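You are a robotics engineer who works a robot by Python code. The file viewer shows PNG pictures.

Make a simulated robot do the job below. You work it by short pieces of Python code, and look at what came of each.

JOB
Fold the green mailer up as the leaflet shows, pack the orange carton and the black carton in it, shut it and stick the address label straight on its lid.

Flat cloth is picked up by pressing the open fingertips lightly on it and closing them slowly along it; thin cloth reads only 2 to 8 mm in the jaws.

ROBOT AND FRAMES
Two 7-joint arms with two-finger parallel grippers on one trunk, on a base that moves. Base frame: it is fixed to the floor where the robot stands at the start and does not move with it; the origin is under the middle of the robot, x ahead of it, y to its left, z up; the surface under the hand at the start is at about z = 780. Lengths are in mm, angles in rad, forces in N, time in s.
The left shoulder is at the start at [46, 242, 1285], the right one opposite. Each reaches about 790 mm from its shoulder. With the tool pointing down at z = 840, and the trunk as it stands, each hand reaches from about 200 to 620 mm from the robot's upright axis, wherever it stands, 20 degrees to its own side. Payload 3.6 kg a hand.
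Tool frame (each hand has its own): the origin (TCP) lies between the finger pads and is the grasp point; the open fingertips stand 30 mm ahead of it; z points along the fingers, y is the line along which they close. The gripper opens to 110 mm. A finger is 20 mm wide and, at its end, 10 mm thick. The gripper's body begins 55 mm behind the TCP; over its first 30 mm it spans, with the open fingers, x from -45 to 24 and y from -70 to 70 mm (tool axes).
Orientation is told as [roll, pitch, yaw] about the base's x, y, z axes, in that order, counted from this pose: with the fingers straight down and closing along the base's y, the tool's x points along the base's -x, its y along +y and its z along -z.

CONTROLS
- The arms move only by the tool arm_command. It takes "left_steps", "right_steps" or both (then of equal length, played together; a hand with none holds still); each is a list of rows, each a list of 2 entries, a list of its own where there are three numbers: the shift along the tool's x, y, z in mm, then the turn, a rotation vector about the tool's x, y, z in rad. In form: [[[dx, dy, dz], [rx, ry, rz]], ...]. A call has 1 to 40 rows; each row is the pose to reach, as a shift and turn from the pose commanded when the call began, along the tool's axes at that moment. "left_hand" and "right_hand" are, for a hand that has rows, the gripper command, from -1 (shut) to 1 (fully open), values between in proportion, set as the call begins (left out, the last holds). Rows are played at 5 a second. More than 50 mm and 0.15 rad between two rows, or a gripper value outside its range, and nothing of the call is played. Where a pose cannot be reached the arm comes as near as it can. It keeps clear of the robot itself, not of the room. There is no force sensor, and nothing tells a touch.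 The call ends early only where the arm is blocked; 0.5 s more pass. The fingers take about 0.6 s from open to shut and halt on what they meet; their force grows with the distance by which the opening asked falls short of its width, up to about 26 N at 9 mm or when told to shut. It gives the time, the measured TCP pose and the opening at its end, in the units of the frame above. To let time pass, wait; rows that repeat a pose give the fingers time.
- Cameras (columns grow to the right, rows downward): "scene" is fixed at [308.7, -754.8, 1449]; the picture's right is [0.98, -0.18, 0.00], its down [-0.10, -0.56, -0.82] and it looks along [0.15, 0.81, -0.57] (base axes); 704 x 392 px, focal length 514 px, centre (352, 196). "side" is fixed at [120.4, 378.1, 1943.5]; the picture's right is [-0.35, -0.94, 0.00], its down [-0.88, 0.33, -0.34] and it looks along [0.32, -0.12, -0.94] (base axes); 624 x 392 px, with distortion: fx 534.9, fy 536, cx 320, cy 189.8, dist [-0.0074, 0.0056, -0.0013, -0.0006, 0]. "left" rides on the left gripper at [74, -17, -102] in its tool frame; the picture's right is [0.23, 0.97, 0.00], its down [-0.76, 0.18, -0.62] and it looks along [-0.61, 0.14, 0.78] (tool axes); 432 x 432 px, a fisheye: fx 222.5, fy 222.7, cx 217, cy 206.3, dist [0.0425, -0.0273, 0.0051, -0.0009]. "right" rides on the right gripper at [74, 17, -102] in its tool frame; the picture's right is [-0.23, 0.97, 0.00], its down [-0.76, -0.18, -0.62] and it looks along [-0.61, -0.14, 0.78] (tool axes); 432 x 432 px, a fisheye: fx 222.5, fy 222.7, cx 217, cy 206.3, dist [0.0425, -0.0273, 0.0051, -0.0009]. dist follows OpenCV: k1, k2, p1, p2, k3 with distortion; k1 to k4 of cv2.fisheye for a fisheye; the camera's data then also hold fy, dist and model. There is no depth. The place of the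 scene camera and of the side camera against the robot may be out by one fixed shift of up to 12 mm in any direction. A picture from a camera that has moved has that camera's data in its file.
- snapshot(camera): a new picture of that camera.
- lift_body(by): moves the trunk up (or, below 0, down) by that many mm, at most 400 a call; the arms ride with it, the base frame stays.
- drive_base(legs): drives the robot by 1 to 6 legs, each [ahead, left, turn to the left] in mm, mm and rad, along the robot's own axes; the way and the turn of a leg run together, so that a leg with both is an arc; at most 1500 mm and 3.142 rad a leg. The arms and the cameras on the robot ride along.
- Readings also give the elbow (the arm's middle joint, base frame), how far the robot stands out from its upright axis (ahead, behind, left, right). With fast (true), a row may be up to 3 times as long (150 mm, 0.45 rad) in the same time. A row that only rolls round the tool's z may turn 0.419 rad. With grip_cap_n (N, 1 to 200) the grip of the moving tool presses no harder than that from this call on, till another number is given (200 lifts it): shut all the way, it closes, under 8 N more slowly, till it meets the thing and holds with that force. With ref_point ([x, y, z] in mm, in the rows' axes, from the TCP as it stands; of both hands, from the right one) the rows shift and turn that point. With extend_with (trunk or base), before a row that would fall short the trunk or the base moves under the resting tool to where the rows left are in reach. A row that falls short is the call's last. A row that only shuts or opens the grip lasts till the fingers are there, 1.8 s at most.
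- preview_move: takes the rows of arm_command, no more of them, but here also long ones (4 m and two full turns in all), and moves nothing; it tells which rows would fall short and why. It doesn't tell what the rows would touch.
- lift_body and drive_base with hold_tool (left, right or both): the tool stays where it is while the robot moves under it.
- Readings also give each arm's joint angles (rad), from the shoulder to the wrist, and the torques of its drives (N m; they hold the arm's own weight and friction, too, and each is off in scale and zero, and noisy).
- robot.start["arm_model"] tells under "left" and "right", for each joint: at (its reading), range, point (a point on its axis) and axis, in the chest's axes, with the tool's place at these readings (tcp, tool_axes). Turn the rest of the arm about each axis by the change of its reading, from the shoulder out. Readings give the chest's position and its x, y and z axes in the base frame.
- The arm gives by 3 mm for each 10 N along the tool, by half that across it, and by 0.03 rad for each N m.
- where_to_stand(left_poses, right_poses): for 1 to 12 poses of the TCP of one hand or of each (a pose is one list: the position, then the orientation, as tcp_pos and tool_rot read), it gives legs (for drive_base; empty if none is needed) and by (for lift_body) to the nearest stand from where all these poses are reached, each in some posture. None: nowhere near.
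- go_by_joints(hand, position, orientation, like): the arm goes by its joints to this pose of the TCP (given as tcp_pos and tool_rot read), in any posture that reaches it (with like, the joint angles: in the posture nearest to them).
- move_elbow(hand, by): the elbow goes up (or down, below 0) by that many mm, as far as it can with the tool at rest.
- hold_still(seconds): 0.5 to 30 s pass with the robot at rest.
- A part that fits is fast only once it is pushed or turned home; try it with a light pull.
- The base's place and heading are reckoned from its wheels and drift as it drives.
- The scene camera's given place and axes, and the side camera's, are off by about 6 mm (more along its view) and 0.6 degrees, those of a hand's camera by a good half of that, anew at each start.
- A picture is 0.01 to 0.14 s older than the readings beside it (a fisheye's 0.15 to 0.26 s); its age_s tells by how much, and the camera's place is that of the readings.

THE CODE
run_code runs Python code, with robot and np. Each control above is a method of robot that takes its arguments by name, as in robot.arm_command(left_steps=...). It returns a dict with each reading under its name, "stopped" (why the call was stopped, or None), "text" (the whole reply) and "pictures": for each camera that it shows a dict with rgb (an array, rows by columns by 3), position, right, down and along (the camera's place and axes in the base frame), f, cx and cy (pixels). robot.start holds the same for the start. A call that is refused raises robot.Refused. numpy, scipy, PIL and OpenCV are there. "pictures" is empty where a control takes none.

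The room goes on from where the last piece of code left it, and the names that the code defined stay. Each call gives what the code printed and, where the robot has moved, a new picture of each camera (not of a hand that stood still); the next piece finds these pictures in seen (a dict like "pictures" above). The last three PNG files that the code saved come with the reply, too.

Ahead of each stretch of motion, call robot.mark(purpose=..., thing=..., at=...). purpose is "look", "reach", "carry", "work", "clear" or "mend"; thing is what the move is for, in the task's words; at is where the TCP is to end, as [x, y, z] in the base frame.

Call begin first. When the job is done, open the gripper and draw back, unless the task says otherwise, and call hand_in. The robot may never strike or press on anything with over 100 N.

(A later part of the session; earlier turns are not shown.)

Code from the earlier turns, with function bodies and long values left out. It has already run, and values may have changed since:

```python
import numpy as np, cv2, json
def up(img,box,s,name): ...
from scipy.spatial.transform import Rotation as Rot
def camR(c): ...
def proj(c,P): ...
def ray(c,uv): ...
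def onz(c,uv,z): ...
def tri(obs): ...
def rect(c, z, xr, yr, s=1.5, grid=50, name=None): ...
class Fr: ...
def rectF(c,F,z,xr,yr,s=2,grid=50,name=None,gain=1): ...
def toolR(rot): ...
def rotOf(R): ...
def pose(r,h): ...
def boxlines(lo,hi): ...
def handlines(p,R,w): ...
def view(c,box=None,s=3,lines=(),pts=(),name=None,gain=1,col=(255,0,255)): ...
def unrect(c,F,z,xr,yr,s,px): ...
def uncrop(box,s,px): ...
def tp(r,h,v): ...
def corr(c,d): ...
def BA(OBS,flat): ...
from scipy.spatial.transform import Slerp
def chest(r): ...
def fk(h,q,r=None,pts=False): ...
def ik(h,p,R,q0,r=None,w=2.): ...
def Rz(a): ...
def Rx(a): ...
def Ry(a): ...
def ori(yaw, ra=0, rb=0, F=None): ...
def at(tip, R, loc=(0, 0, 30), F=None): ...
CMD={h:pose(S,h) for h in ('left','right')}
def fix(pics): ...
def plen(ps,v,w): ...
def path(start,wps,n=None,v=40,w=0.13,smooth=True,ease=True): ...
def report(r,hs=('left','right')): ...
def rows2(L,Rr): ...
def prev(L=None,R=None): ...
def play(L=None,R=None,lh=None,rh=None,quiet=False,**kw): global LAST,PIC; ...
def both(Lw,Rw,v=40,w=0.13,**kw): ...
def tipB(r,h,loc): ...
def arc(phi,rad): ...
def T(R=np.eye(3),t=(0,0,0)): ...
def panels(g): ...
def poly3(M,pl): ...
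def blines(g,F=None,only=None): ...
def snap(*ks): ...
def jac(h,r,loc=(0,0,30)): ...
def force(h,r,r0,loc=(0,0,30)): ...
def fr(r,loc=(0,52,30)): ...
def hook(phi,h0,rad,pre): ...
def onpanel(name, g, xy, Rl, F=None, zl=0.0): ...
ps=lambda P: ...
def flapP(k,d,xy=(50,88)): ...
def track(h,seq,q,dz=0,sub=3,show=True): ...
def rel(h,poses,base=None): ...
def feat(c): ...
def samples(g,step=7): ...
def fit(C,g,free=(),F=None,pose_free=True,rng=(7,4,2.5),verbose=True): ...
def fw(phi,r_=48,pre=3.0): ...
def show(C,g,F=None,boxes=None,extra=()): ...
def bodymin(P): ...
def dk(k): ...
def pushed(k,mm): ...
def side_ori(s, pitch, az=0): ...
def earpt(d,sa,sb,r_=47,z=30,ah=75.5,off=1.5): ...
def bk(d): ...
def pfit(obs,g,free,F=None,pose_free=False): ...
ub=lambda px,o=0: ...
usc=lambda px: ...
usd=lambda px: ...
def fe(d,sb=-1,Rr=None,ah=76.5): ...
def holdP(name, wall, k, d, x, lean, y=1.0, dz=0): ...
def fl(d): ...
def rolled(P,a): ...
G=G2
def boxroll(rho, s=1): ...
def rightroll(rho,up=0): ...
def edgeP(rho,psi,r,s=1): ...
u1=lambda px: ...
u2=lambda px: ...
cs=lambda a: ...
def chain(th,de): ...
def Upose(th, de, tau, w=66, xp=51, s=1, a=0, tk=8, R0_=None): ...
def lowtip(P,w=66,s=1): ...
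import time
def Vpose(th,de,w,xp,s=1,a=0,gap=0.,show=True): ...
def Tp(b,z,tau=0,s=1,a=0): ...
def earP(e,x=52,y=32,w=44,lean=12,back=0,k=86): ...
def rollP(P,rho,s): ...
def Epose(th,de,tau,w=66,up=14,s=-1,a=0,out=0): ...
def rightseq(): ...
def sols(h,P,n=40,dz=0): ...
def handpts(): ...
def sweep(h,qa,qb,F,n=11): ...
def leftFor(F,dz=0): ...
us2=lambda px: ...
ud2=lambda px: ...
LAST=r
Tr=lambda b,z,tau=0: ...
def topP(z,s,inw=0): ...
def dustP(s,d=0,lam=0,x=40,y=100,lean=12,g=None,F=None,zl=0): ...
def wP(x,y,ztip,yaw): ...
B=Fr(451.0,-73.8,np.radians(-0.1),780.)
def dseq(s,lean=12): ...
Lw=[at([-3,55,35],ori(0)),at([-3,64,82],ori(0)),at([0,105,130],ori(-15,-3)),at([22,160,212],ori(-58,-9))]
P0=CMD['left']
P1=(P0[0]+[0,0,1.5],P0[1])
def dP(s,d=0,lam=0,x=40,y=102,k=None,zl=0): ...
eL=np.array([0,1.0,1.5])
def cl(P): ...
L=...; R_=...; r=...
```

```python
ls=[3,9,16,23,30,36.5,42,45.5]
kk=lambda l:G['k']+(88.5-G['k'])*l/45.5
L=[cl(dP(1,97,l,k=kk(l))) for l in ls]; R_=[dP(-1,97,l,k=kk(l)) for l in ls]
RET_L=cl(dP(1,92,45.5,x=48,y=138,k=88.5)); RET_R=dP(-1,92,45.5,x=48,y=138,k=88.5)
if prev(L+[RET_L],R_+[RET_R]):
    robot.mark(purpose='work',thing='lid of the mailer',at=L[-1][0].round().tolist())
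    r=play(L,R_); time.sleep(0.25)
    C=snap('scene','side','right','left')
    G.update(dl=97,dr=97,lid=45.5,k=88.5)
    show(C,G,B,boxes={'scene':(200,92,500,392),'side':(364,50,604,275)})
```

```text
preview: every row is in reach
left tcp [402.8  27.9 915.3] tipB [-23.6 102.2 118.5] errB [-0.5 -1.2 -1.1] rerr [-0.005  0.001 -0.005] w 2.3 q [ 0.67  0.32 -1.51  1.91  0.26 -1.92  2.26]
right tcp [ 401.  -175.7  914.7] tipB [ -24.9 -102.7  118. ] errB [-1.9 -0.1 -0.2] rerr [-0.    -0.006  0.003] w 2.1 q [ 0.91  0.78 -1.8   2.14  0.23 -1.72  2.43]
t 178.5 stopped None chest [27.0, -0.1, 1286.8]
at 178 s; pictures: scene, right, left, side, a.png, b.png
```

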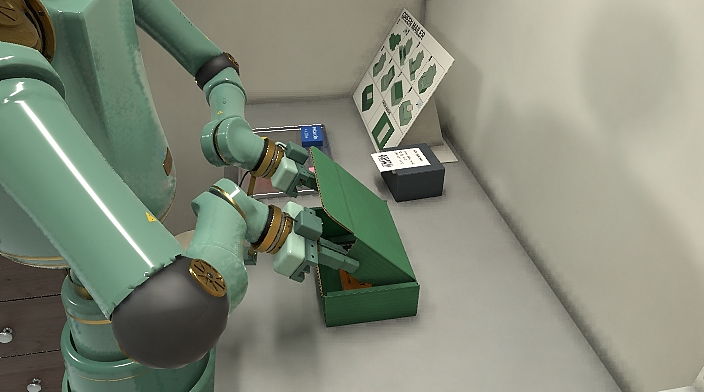

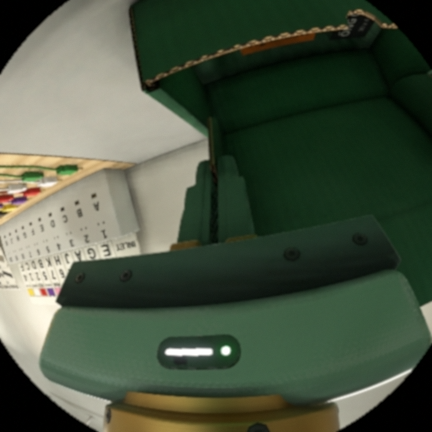

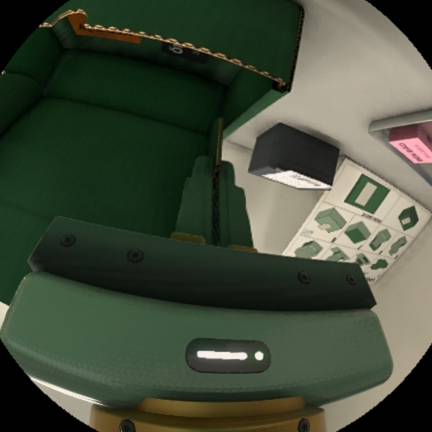

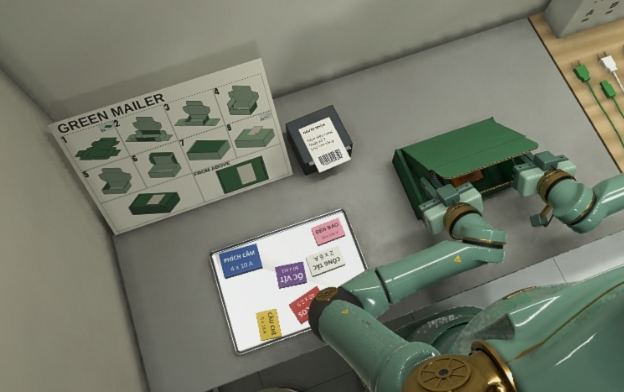

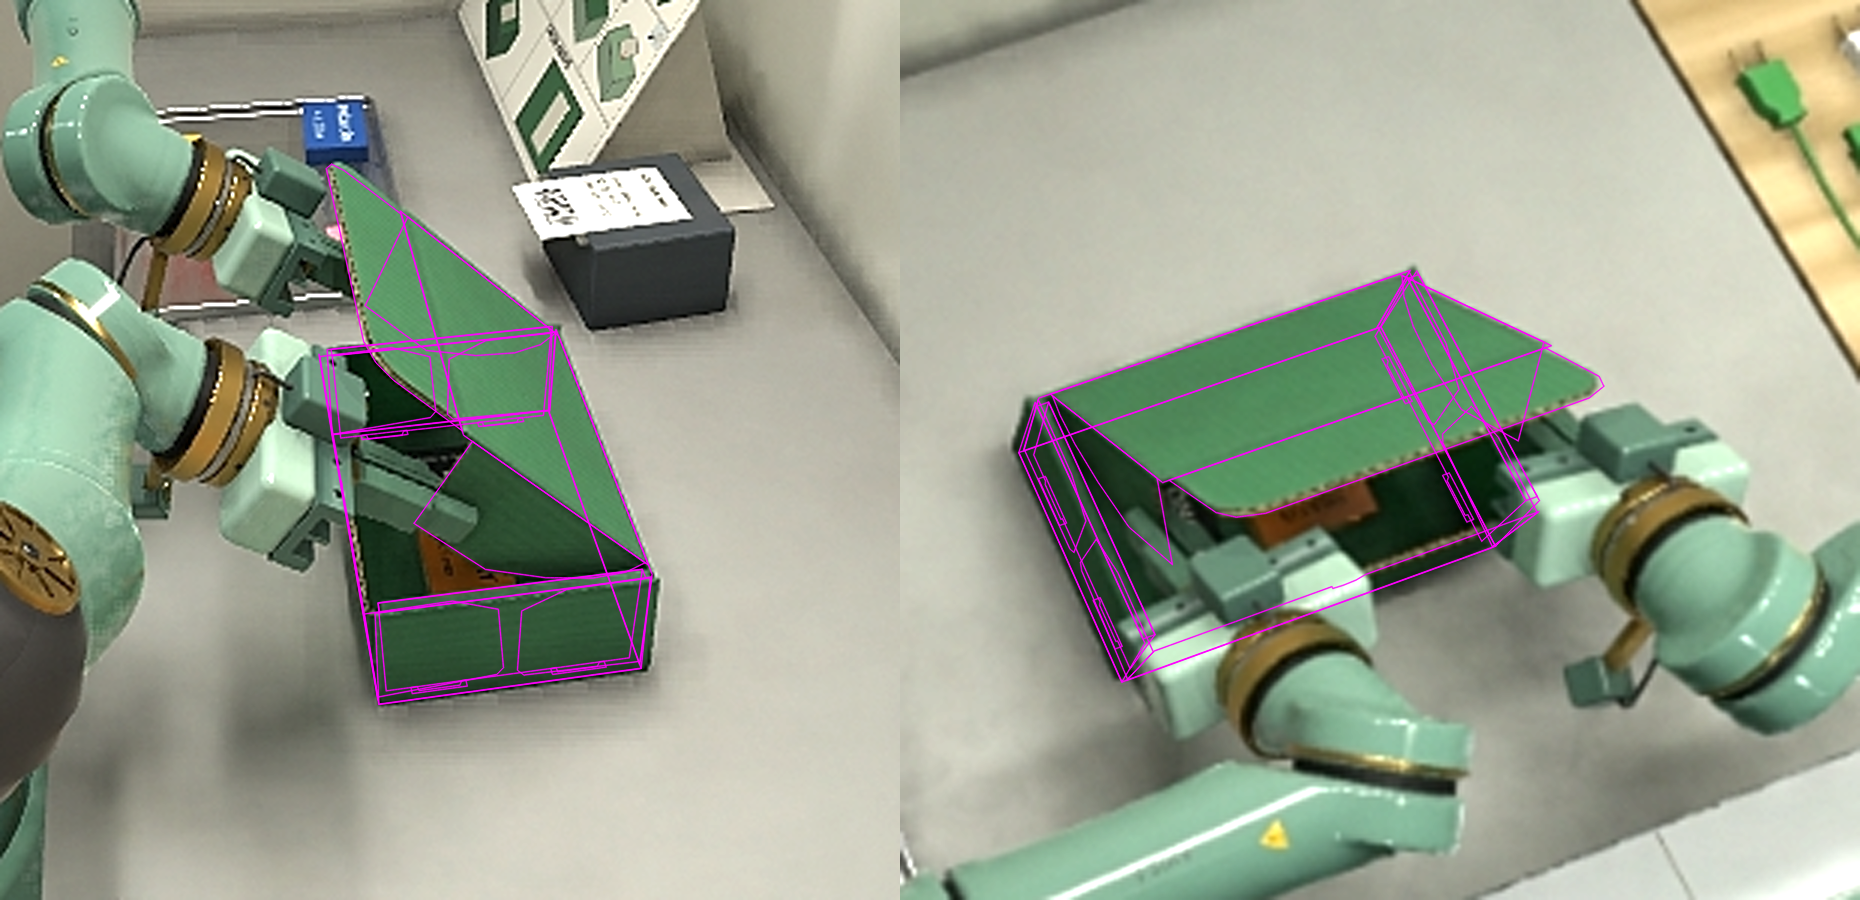

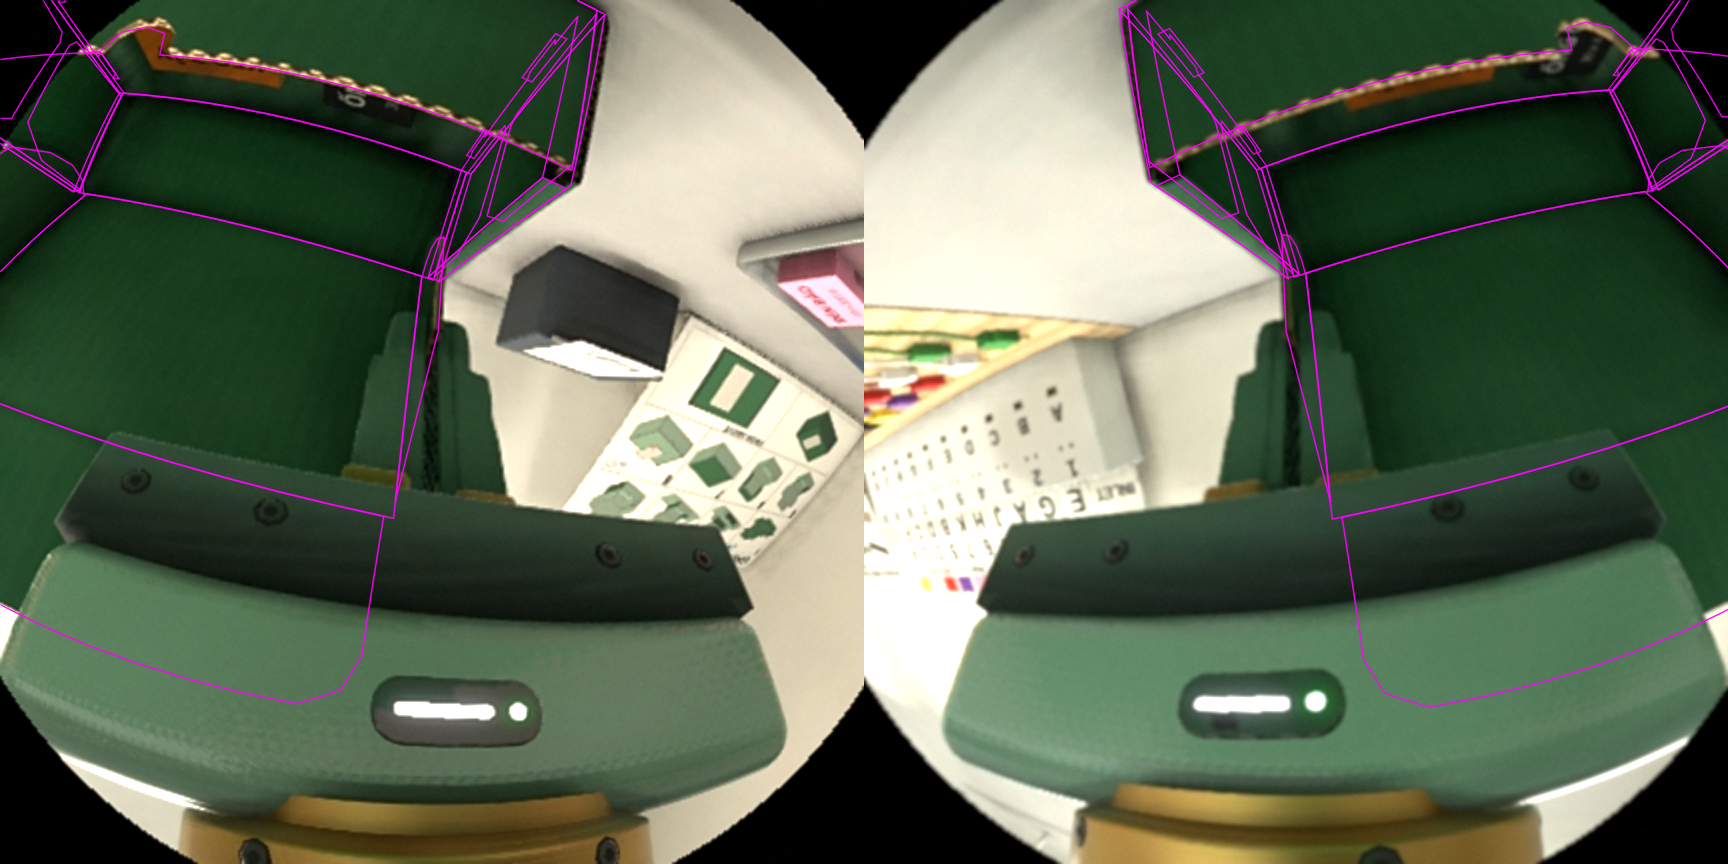

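```python
robot.mark(purpose='clear',thing='dust flaps of the lid',at=RET_L[0].round().tolist())
L=[cl(dP(1,92,46,k=88.5))]*2; R_=[dP(-1,92,46,k=88.5)]*2
r=play(L,R_,lh=18,rh=18,grip_cap_n=200); time.sleep(0.4)
C=snap('scene','side','right','left')
F1,g1=fit({k:C[k] for k in ('scene','side')},dict(G,dl=89,dr=89),free=('lid','k'))
show(C,g1,F1,boxes={'scene':(200,92,500,392),'side':(364,50,604,275)})
```

```text
left tcp [402.2  33.1 913.3] tipB [-24.  107.1 116.7] errB [-0.3 -0.1 -1.8] rerr [0.    0.001 0.003] w 18.4 q [ 0.7   0.34 -1.56  1.92  0.27 -1.92  2.22]
right tcp [ 402.4 -179.2  913. ] tipB [ -23.4 -105.5  116.4] errB [ 0.3  0.4 -0.6] rerr [0.004 0.001 0.004] w 18.6 q [ 0.94  0.8  -1.84  2.14  0.19 -1.68  2.37]
t 179.0 stopped None chest [27.4, -0.2, 1286.9]
fit [455.6 -72.9] -1.15 shift [4.6 0.9] {'lid': np.float64(69.8), 'k': np.float64(85.9)} rms 1.71 {'base': 49, 'f': 7, 'k': 77, 'efr': 3, 'ekl': 14, 'ekr': 11, 'sr': 38, 'lid': 66, 'dl': 3, 'efl': 3, 'sl': 30, 'tr': 5, 'tuck': 6, 'dr': 7}
at 179 s; pictures: scene, right, left, side, a.png, b.png
```

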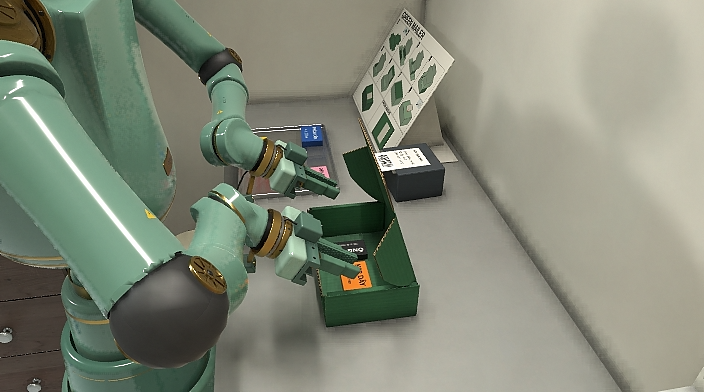

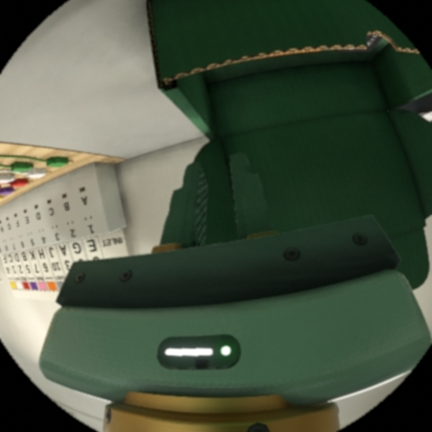

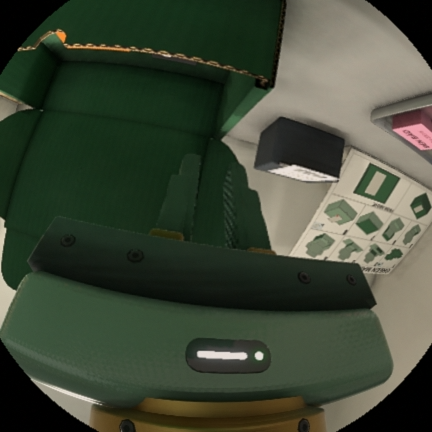

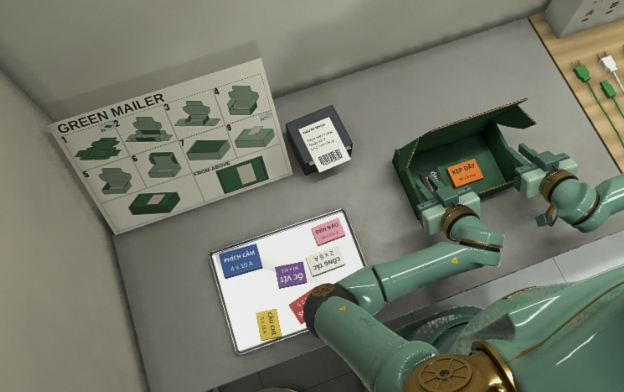

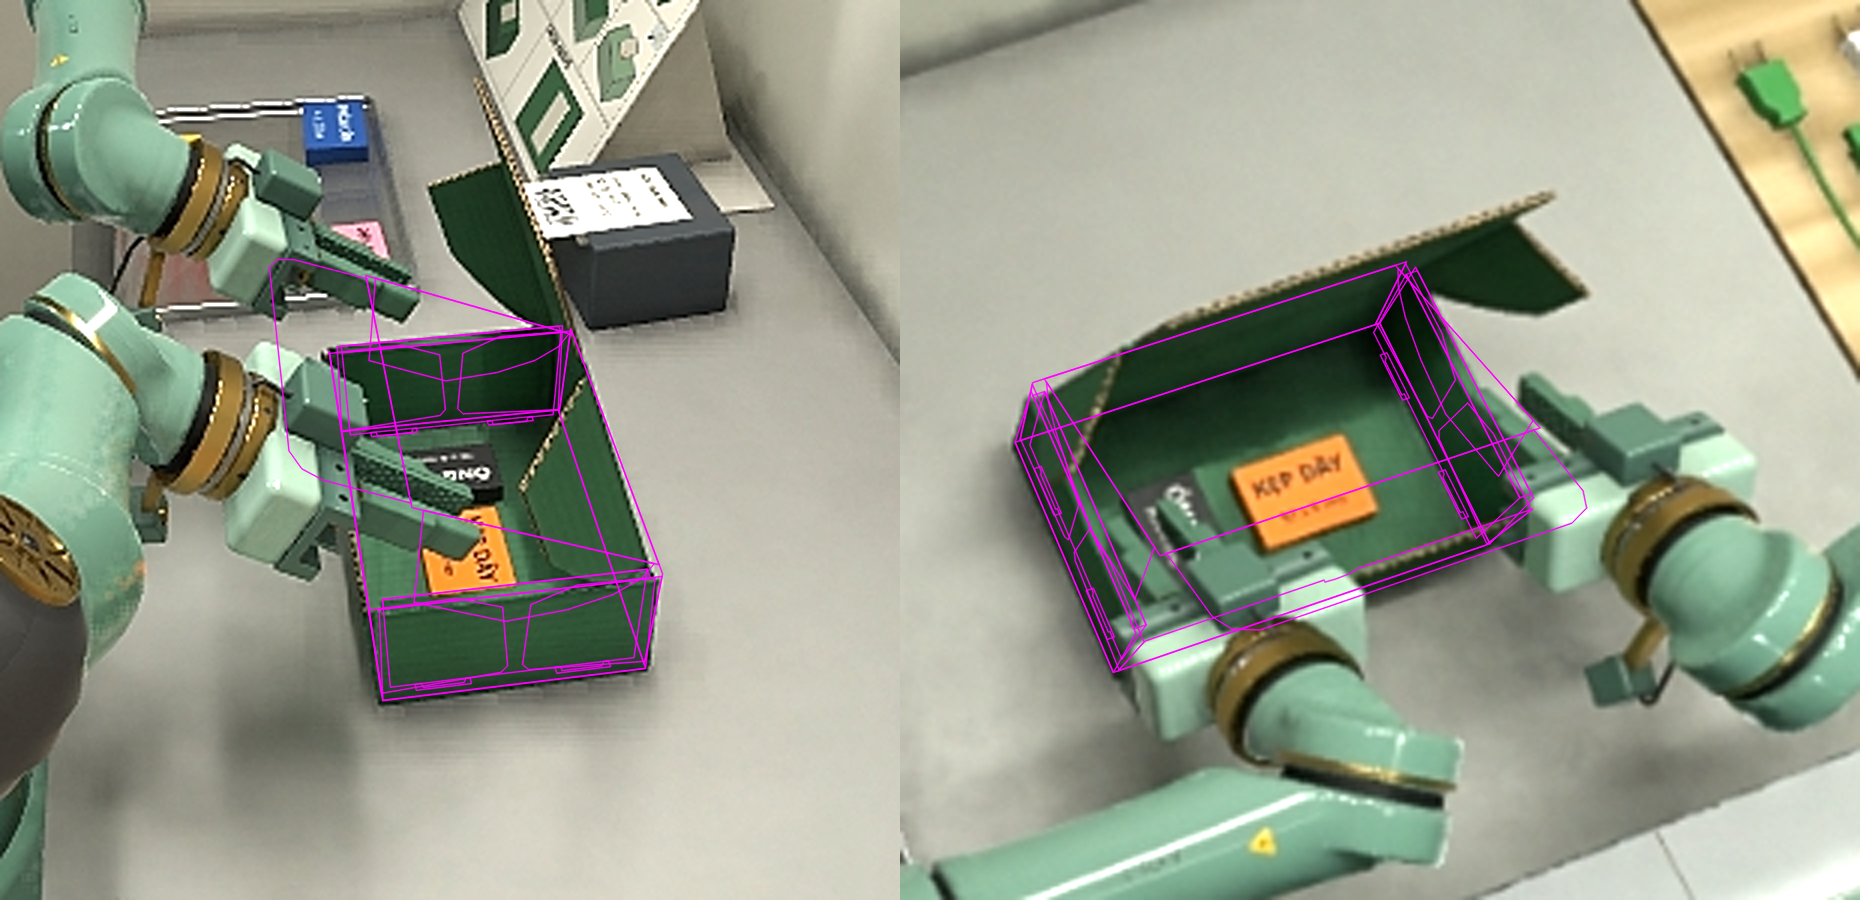

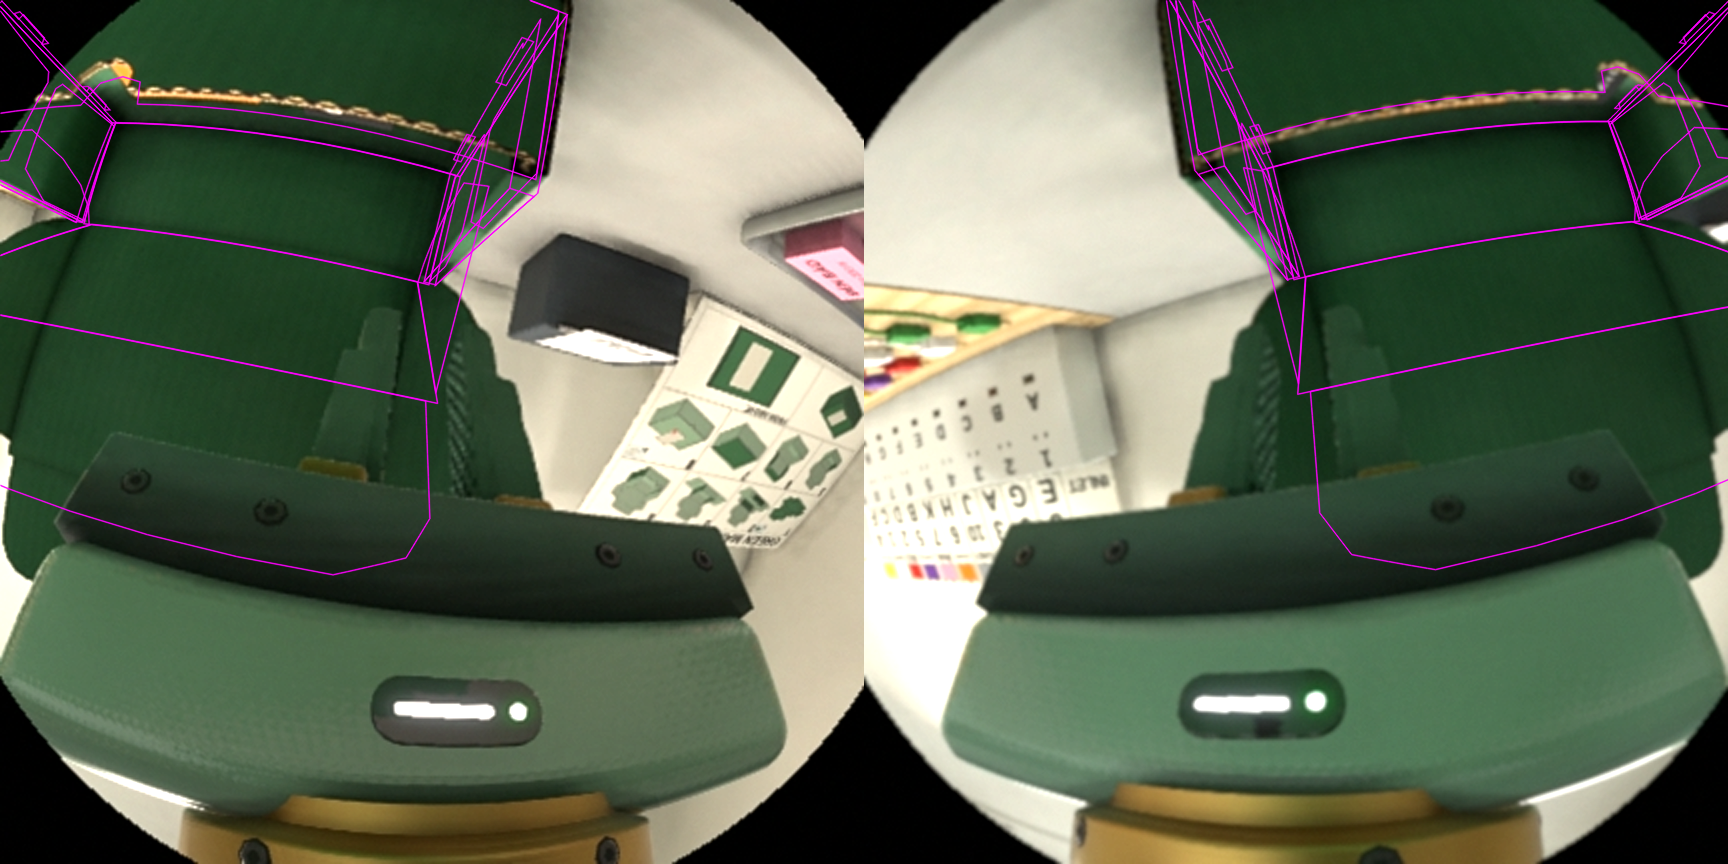

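```python
C=snap('scene','side','right','left')
us3=lambda px:uncrop(np.array([200,92]),3,px); ud3=lambda px:uncrop(np.array([364,50]),4,(px[0]-900,px[1]))
sgl=np.sign(panels({})['dl'][1][3][1]); sgr=np.sign(panels({})['dr'][1][3][1])
obs=[(C['scene'],'dl',(61,sgl*120),us3((429,185))),(C['scene'],'dl',(61,sgl*65),us3((447,250))),(C['scene'],'dl',(0,sgl*141),us3((501,165))),
     (C['scene'],'dr',(61,sgr*120),us3((521,492))),(C['scene'],'dr',(0,sgr*141),us3((578,393))),
     (C['side'],'dr',(61,sgr*120),ud3((1587,295))),(C['side'],'dr',(61,sgr*65),ud3((1540,316))),(C['side'],'dr',(0,sgr*141),ud3((1517,217))),(C['side'],'dl',(61,sgl*120),ud3((1071,476)))]
F1,g1=pfit(obs,dict(G,lid=20,dl=55,dr=55,k=87),['lid','dl','dr'])
F1,g1=fit(C,g1,free=('lid','k','dl','dr','f'),rng=(4,2.5))
show(C,g1,F1,boxes={'scene':(200,92,500,392),'side':(364,50,604,275)})
```

```text
[451.  -73.8] -0.1 {'lid': 21.8, 'dl': 49.8, 'dr': 52.2} [-1.4  0.2  1.8  0.8 -1.7 -0.7 -1.   0.1  1.3 -4.9  1.2  0.2 -0.1 -0.8 -0.4  1.1 -0.5 -0.1]
fit [455.7 -74.4] -0.66 shift [ 4.7 -0.6] {'lid': np.float64(19.3), 'k': np.float64(88.8), 'dl': np.float64(56.3), 'dr': np.float64(56.4), 'f': np.float64(74.2)} rms 1.24 {'base': 51, 'f': 19, 'k': 49, 'efr': 4, 'efl': 9, 'ekr': 11, 'sl': 62, 'tl': 40, 'il': 8, 'sr': 58, 'lid': 141, 'tuck': 103, 'dl': 56, 'dr': 54, 'ekl': 12, 'tr': 29, 'ir': 2}
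at 179 s; pictures: a.png, b.png
```

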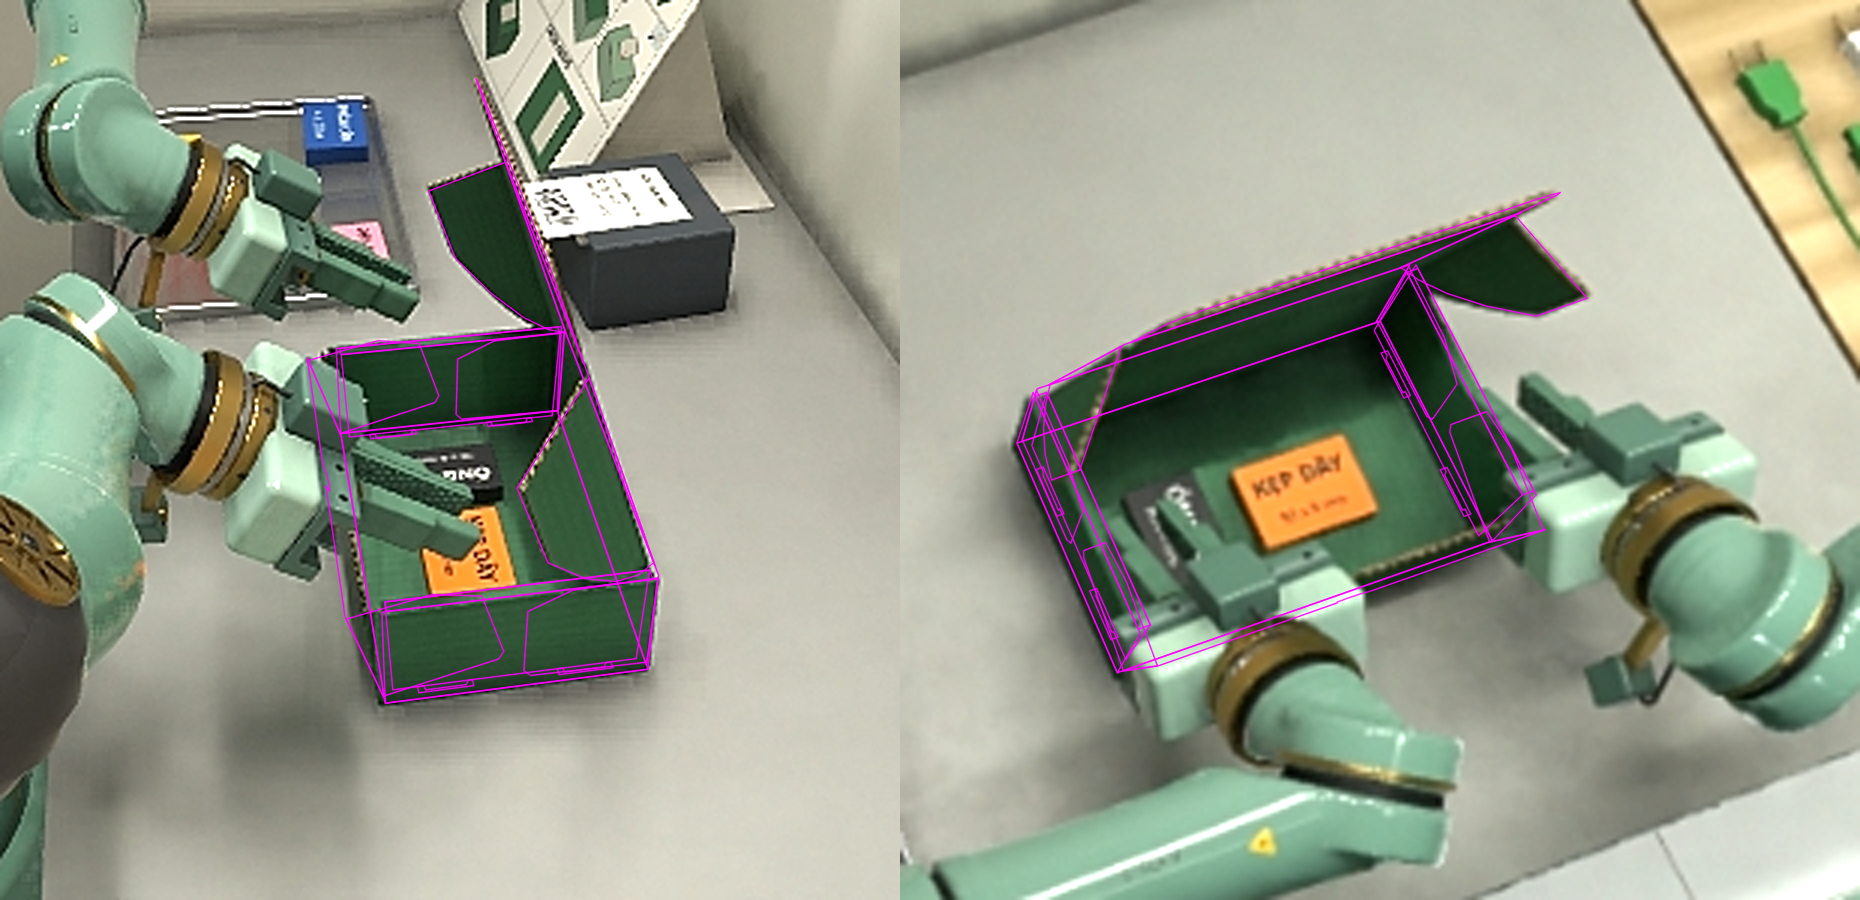

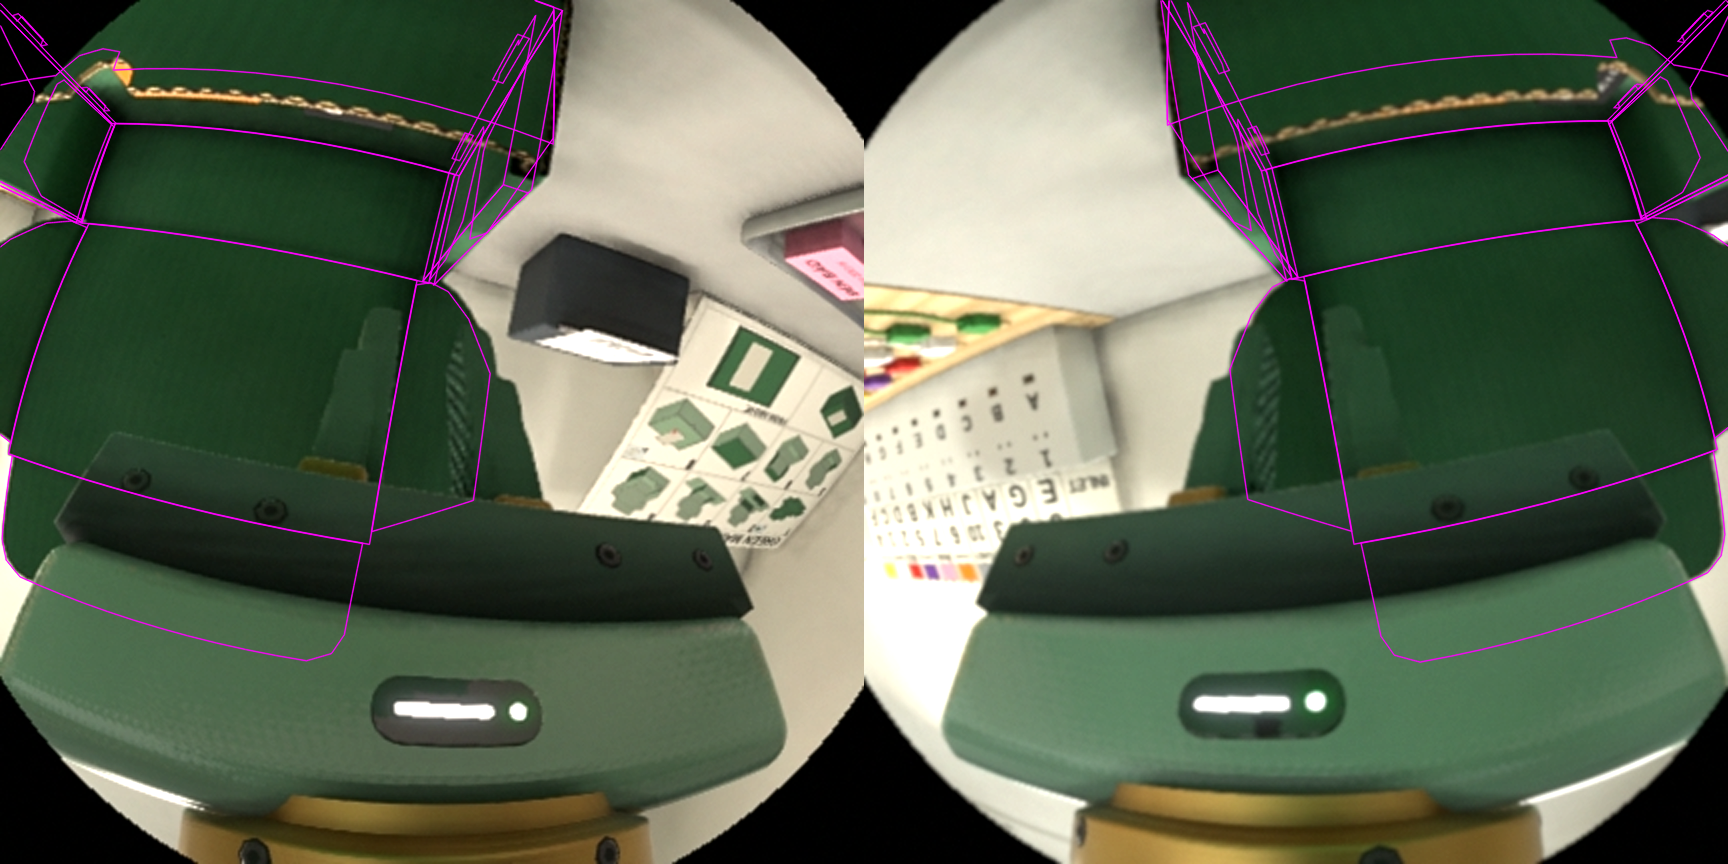

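```python
F1,g1=fit(C,dict(g1,f=85.5,k=87,lid=21),free=('lid','dl','dr'),rng=(4,2.5))
F2,g2=fit({k:C[k] for k in ('scene','side')},dict(g1),F1,free=('lid','dl','dr'),rng=(3,2))
show(C,g1,F1,boxes={'scene':(200,92,500,392),'side':(364,50,604,275)})
```

```text
fit [452.3 -74.2] -0.25 shift [ 1.3 -0.4] {'lid': np.float64(20.8), 'dl': np.float64(54.4), 'dr': np.float64(56.4)} rms 1.24 {'base': 52, 'f': 15, 'k': 34, 'efr': 3, 'efl': 11, 'ekl': 14, 'ekr': 14, 'sl': 61, 'tl': 41, 'il': 9, 'sr': 62, 'lid': 104, 'tuck': 100, 'dl': 49, 'dr': 54, 'tr': 33, 'ir': 4}
Traceback (most recent call last):
  File "code102", line 2, in <module>
    F2,g2=fit({k:C[k] for k in ('scene','side')},dict(g1),F1,free=('lid','dl','dr'),rng=(3,2))
          ~~~^^^^^^^^^^^^^^^^^^^^^^^^^^^^^^^^^^^^^^^^^^^^^^^^^^^^^^^^^^^^^^^^^^^^^^^^^^^^^^^^^
TypeError: fit() got multiple values for argument 'free'
at 179 s; pictures: none, as the robot has not moved
```

```python
B=F1; G.update(g1); G.update(dl=54,dr=55)
def dP(s,d=0,beta=72,x=45,y=102,k=None,lean=6): 
    k=k or G['k']; return dustP(s,d,180-k-beta,x,y,lean=lean,g=dict(G,k=k))
def hand_at(P): return B.l(P[0]+P[1]@[0,0,30]).round(0)
def preseq(s):
    P=dP(s,55,72,x=52,y=150); R0_=CMD['left' if s>0 else 'right'][1]; sl=Slerp([0,1],Rot.from_matrix([R0_,P[1]]))
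    return [at([-36,s*120,152],sl(0.35).as_matrix()),at([-34,s*134,194],sl(0.75).as_matrix()),P]
def foldseq(s): return [dP(s,55,72),dP(s,70,79),dP(s,96,79),dP(s,96,60),dP(s,94,41,k=88),dP(s,90,41,x=49,y=137,k=88)]
def tuckP(beta,t,b=-5,xf=58,k=87.5,ell=None,extra=0,h='left'):
    H=np.array([74.5+70.5*np.cos(np.radians(k)),1.8+70.5*np.sin(np.radians(k))]); fr_=lambda g:np.array([-np.cos(np.radians(g)),np.sin(np.radians(g))])
    gam=beta-t; ell=np.interp(gam,[-80,-10,40],[20,6,-4]) if ell is None else ell
    front=gam>-ell; p=H+147.5*fr_(beta)+(xf if front else xf-20)*fr_(gam)+(1.2-extra)*fr_(gam+90)
    return at([p[0],b,p[1]],ori(0,0,-ell),(10 if front else -10,0,30))
Lt=[at([-62,185,140],dP(1,90,41)[1]),at([-85,165,215],ori(0,0,-25)),at([-75,60,232],ori(0,0,0)),tuckP(41,0)]+[tuckP(*q) for q in ((41,30),(40,60),(36,90),(30,108),(17,98))]
BS=lambda a,b=-25,z=45:at([a,b,z],ori(0,20,12))
Rt=[at([-62,-190,135],dP(-1,90,41)[1]),at([20,-195,125],ori(0,12,-15)),at([105,-135,100],ori(0,20,10)),BS(98,-40,58),BS(88)]
o=track('left',preseq(1)+foldseq(1)+Lt,np.array(LAST['left_joint angles'])); print()
o=track('right',preseq(-1)+foldseq(-1)+Rt,np.array(LAST['right_joint angles']))
prev(preseq(1)+foldseq(1)+Lt[:4]+[Lt[3]]*6+Lt[4:],preseq(-1)+foldseq(-1)[:-1]+[foldseq(-1)[-2]]*5+[foldseq(-1)[-1]]+Rt+[Rt[-1]]*5)
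print([hand_at(P) for P in preseq(1)+foldseq(1)+Lt])
```

```text
[ 0.82  0.44 -1.49  2.12  0.65 -1.98  1.96] 0.0 elb [ 249.  348. 1070.] wr [ 261.   59. 1087.]
    [ 1.    0.49 -1.37  2.18  1.18 -2.05  1.71] 0.0 elb [ 281.  363. 1117.] wr [ 305.   78. 1161.]
    [ 1.1   0.47 -1.32  2.03  1.41 -2.02  1.45] 0.0 elb [ 299.  357. 1140.] wr [ 359.   77. 1184.]
    [ 1.03  0.44 -1.33  1.89  1.25 -1.86  1.3 ] 0.0 elb [ 291.  348. 1120.] wr [ 379.   73. 1140.]
    [ 1.07  0.36 -1.29  1.77  1.42 -1.95  1.55] 0.0 elb [ 304.  326. 1128.] wr [ 407.   57. 1155.]
    [ 1.07  0.27 -1.3   1.72  1.43 -2.04  2.07] 0.0 elb [ 309.  298. 1124.] wr [ 403.   26. 1154.]
    [ 0.94  0.33 -1.48  1.93  0.93 -2.    2.25] 0.0 elb [ 280.  314. 1089.] wr [ 312.   27. 1096.]
    [ 0.85  0.33 -1.73  1.9   0.41 -1.96  2.43] 0.0 elb [ 256.  314. 1064.] wr [ 243.   29. 1012.]
    [ 0.81  0.35 -1.72  2.03  0.44 -2.11  2.4 ] 0.0 elb [ 246.  321. 1057.] wr [ 214.   34. 1031.]
    [ 0.87  0.61 -1.77  2.23  0.4  -2.03  2.39] 0.0 elb [ 237.  397. 1090.] wr [ 211.  112. 1046.]
    [ 1.15  0.54 -1.46  2.34  1.54 -2.27  2.46] 0.0 elb [ 296.  377. 1154.] wr [ 275.   92. 1194.]
    [ 1.29  0.18 -1.36  1.79  2.04 -2.22  2.33] 0.0 elb [ 341.  269. 1182.] wr [ 378.  -14. 1232.]
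    [ 1.24 -0.04 -1.35  1.47  1.98 -2.19  2.21] 0.0 elb [ 334.  200. 1168.] wr [ 401.  -79. 1207.]
    [ 1.17 -0.02 -1.4   1.58  1.81 -2.16  2.26] 0.0 elb [ 326.  206. 1147.] wr [ 365.  -79. 1181.]
    [ 1.1  -0.01 -1.45  1.63  1.61 -2.11  2.27] 0.0 elb [ 315.  209. 1127.] wr [ 340.  -79. 1152.]
    [ 1.05 -0.01 -1.52  1.63  1.4  -2.04  2.25] 0.0 elb [ 305.  210. 1111.] wr [ 321.  -79. 1119.]
    [ 1.01 -0.01 -1.57  1.62  1.24 -1.97  2.24] 0.0 elb [ 298.  211. 1101.] wr [ 310.  -79. 1093.]
    [ 0.96 -0.01 -1.62  1.58  1.15 -1.9   2.23] 0.0 elb [ 287.  210. 1087.] wr [ 297.  -79. 1061.]

    [ 1.16  0.94 -1.87  2.32  0.5  -1.54  2.  ] 0.0 elb [ 225. -478. 1182.] wr [ 260. -207. 1087.]
    [ 1.45  1.02 -1.86  2.35  1.01 -1.42  1.51] 0.0 elb [ 228. -493. 1241.] wr [ 303. -225. 1161.]
    [ 1.56  0.96 -1.84  2.19  1.33 -1.38  1.17] 0.0 elb [ 247. -481. 1261.] wr [ 357. -224. 1184.]
    [ 1.47  0.89 -1.86  2.05  1.22 -1.28  1.13] 0.0 elb [ 260. -466. 1238.] wr [ 378. -220. 1140.]
    [ 1.51  0.81 -1.83  1.96  1.44 -1.35  1.33] 0.0 elb [ 279. -449. 1245.] wr [ 406. -205. 1155.]
    [ 1.5   0.73 -1.83  1.95  1.45 -1.45  1.9 ] 0.0 elb [ 295. -428. 1242.] wr [ 402. -174. 1154.]
    [ 1.31  0.78 -1.89  2.17  0.84 -1.56  2.27] 0.0 elb [ 270. -443. 1196.] wr [ 311. -174. 1096.]
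    [ 1.07  0.75 -2.01  2.13  0.27 -1.72  2.53] 0.0 elb [ 246. -435. 1140.] wr [ 242. -176. 1011.]
    [ 1.06  0.8  -2.03  2.26  0.28 -1.83  2.5 ] 0.0 elb [ 236. -447. 1143.] wr [ 213. -181. 1031.]
    [ 1.19  1.09 -2.17  2.32  0.06 -1.54  2.42] 0.0 elb [ 189. -507. 1196.] wr [ 209. -263. 1041.]
    [ 1.66  0.97 -2.17  1.83  1.51 -0.79  1.16] 0.1 elb [ 243. -485. 1271.] wr [ 415. -315. 1113.]
    [ 1.37  0.4  -1.82  0.71  2.51 -1.46  0.61] 0.1 elb [ 332. -338. 1198.] wr [ 592. -285. 1084.]
    [ 1.26  0.08 -1.81  0.36  2.53 -1.47  0.61] 0.1 elb [ 335. -239. 1162.] wr [ 593. -190. 1040.]
    [ 1.25  0.09 -1.83  0.43  2.5  -1.41  0.63] 0.0 elb [ 333. -240. 1157.] wr [ 583. -175. 1027.]
preview: every row is in reach
[array([-36., 120., 152.]), array([-34., 134., 194.]), array([ -9., 137., 202.]), array([ 12., 133., 158.]), array([ 17., 123., 164.]), array([ 15., 103., 164.]), array([-12., 103., 138.]), array([-29., 104., 105.]), array([-59., 107., 125.]), array([-62., 185., 140.]), array([-85., 165., 215.]), array([-75.,  60., 232.]), array([-67.,  -5., 207.]), array([-80.,  -5., 182.]), array([-81.,  -5., 154.]), array([-75.,  -5., 126.]), array([-69.,  -5., 106.]), array([-80.,  -5.,  75.])]
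at 179 s; pictures: scene, side
```

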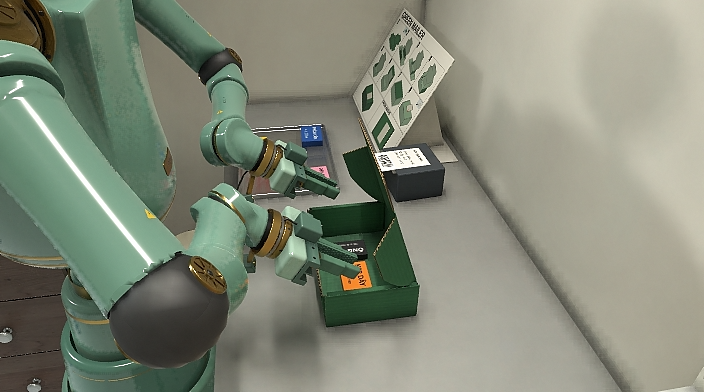

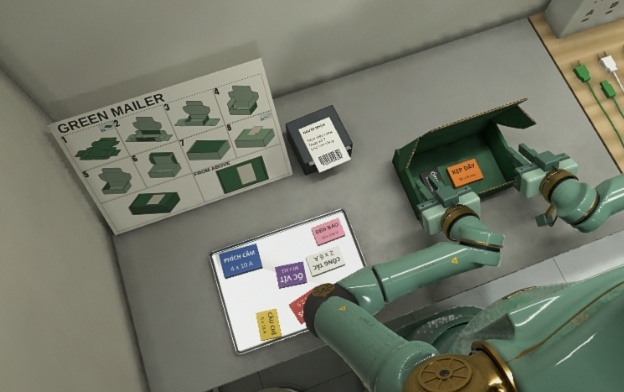

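```python
L,R_=both([cl(P) for P in preseq(1)],preseq(-1),v=35,w=0.13); print(len(L),[hand_at(P) for P in L])
robot.mark(purpose='mend',thing='dust flaps of the lid, which sprang out',at=dP(1,55,72)[0].round().tolist())
r=play(L,R_,lh=28,rh=28); time.sleep(0.25)
C=snap('scene','side','right','left')
show(C,G,B,boxes={'scene':(200,92,500,392),'side':(364,50,604,275)})
```

```text
8 [array([-29., 111., 128.]), array([-34., 117., 142.]), array([-36., 122., 156.]), array([-37., 128., 173.]), array([-36., 133., 188.]), array([-32., 136., 197.]), array([-18., 138., 202.]), array([ -9., 138., 203.])]
left tcp [ 433.7   65.1 1009.6] tipB [ -7.7 137.3 202. ] errB [ 1.1 -0.9 -1.2] rerr [-0.001  0.002 -0.003] w 28.2 q [ 1.08  0.47 -1.29  2.03  1.41 -2.03  1.44]
right tcp [ 431.6 -213.2 1009.6] tipB [  -8.4 -137.1  202.1] errB [0.2 0.  0.3] rerr [ 0.005 -0.003  0.004] w 28.4 q [ 1.6   0.95 -1.89  2.19  1.32 -1.35  1.18]
t 181.3 stopped None chest [26.4, 0.5, 1287.2]
at 181 s; pictures: scene, right, left, side, a.png, b.png
```

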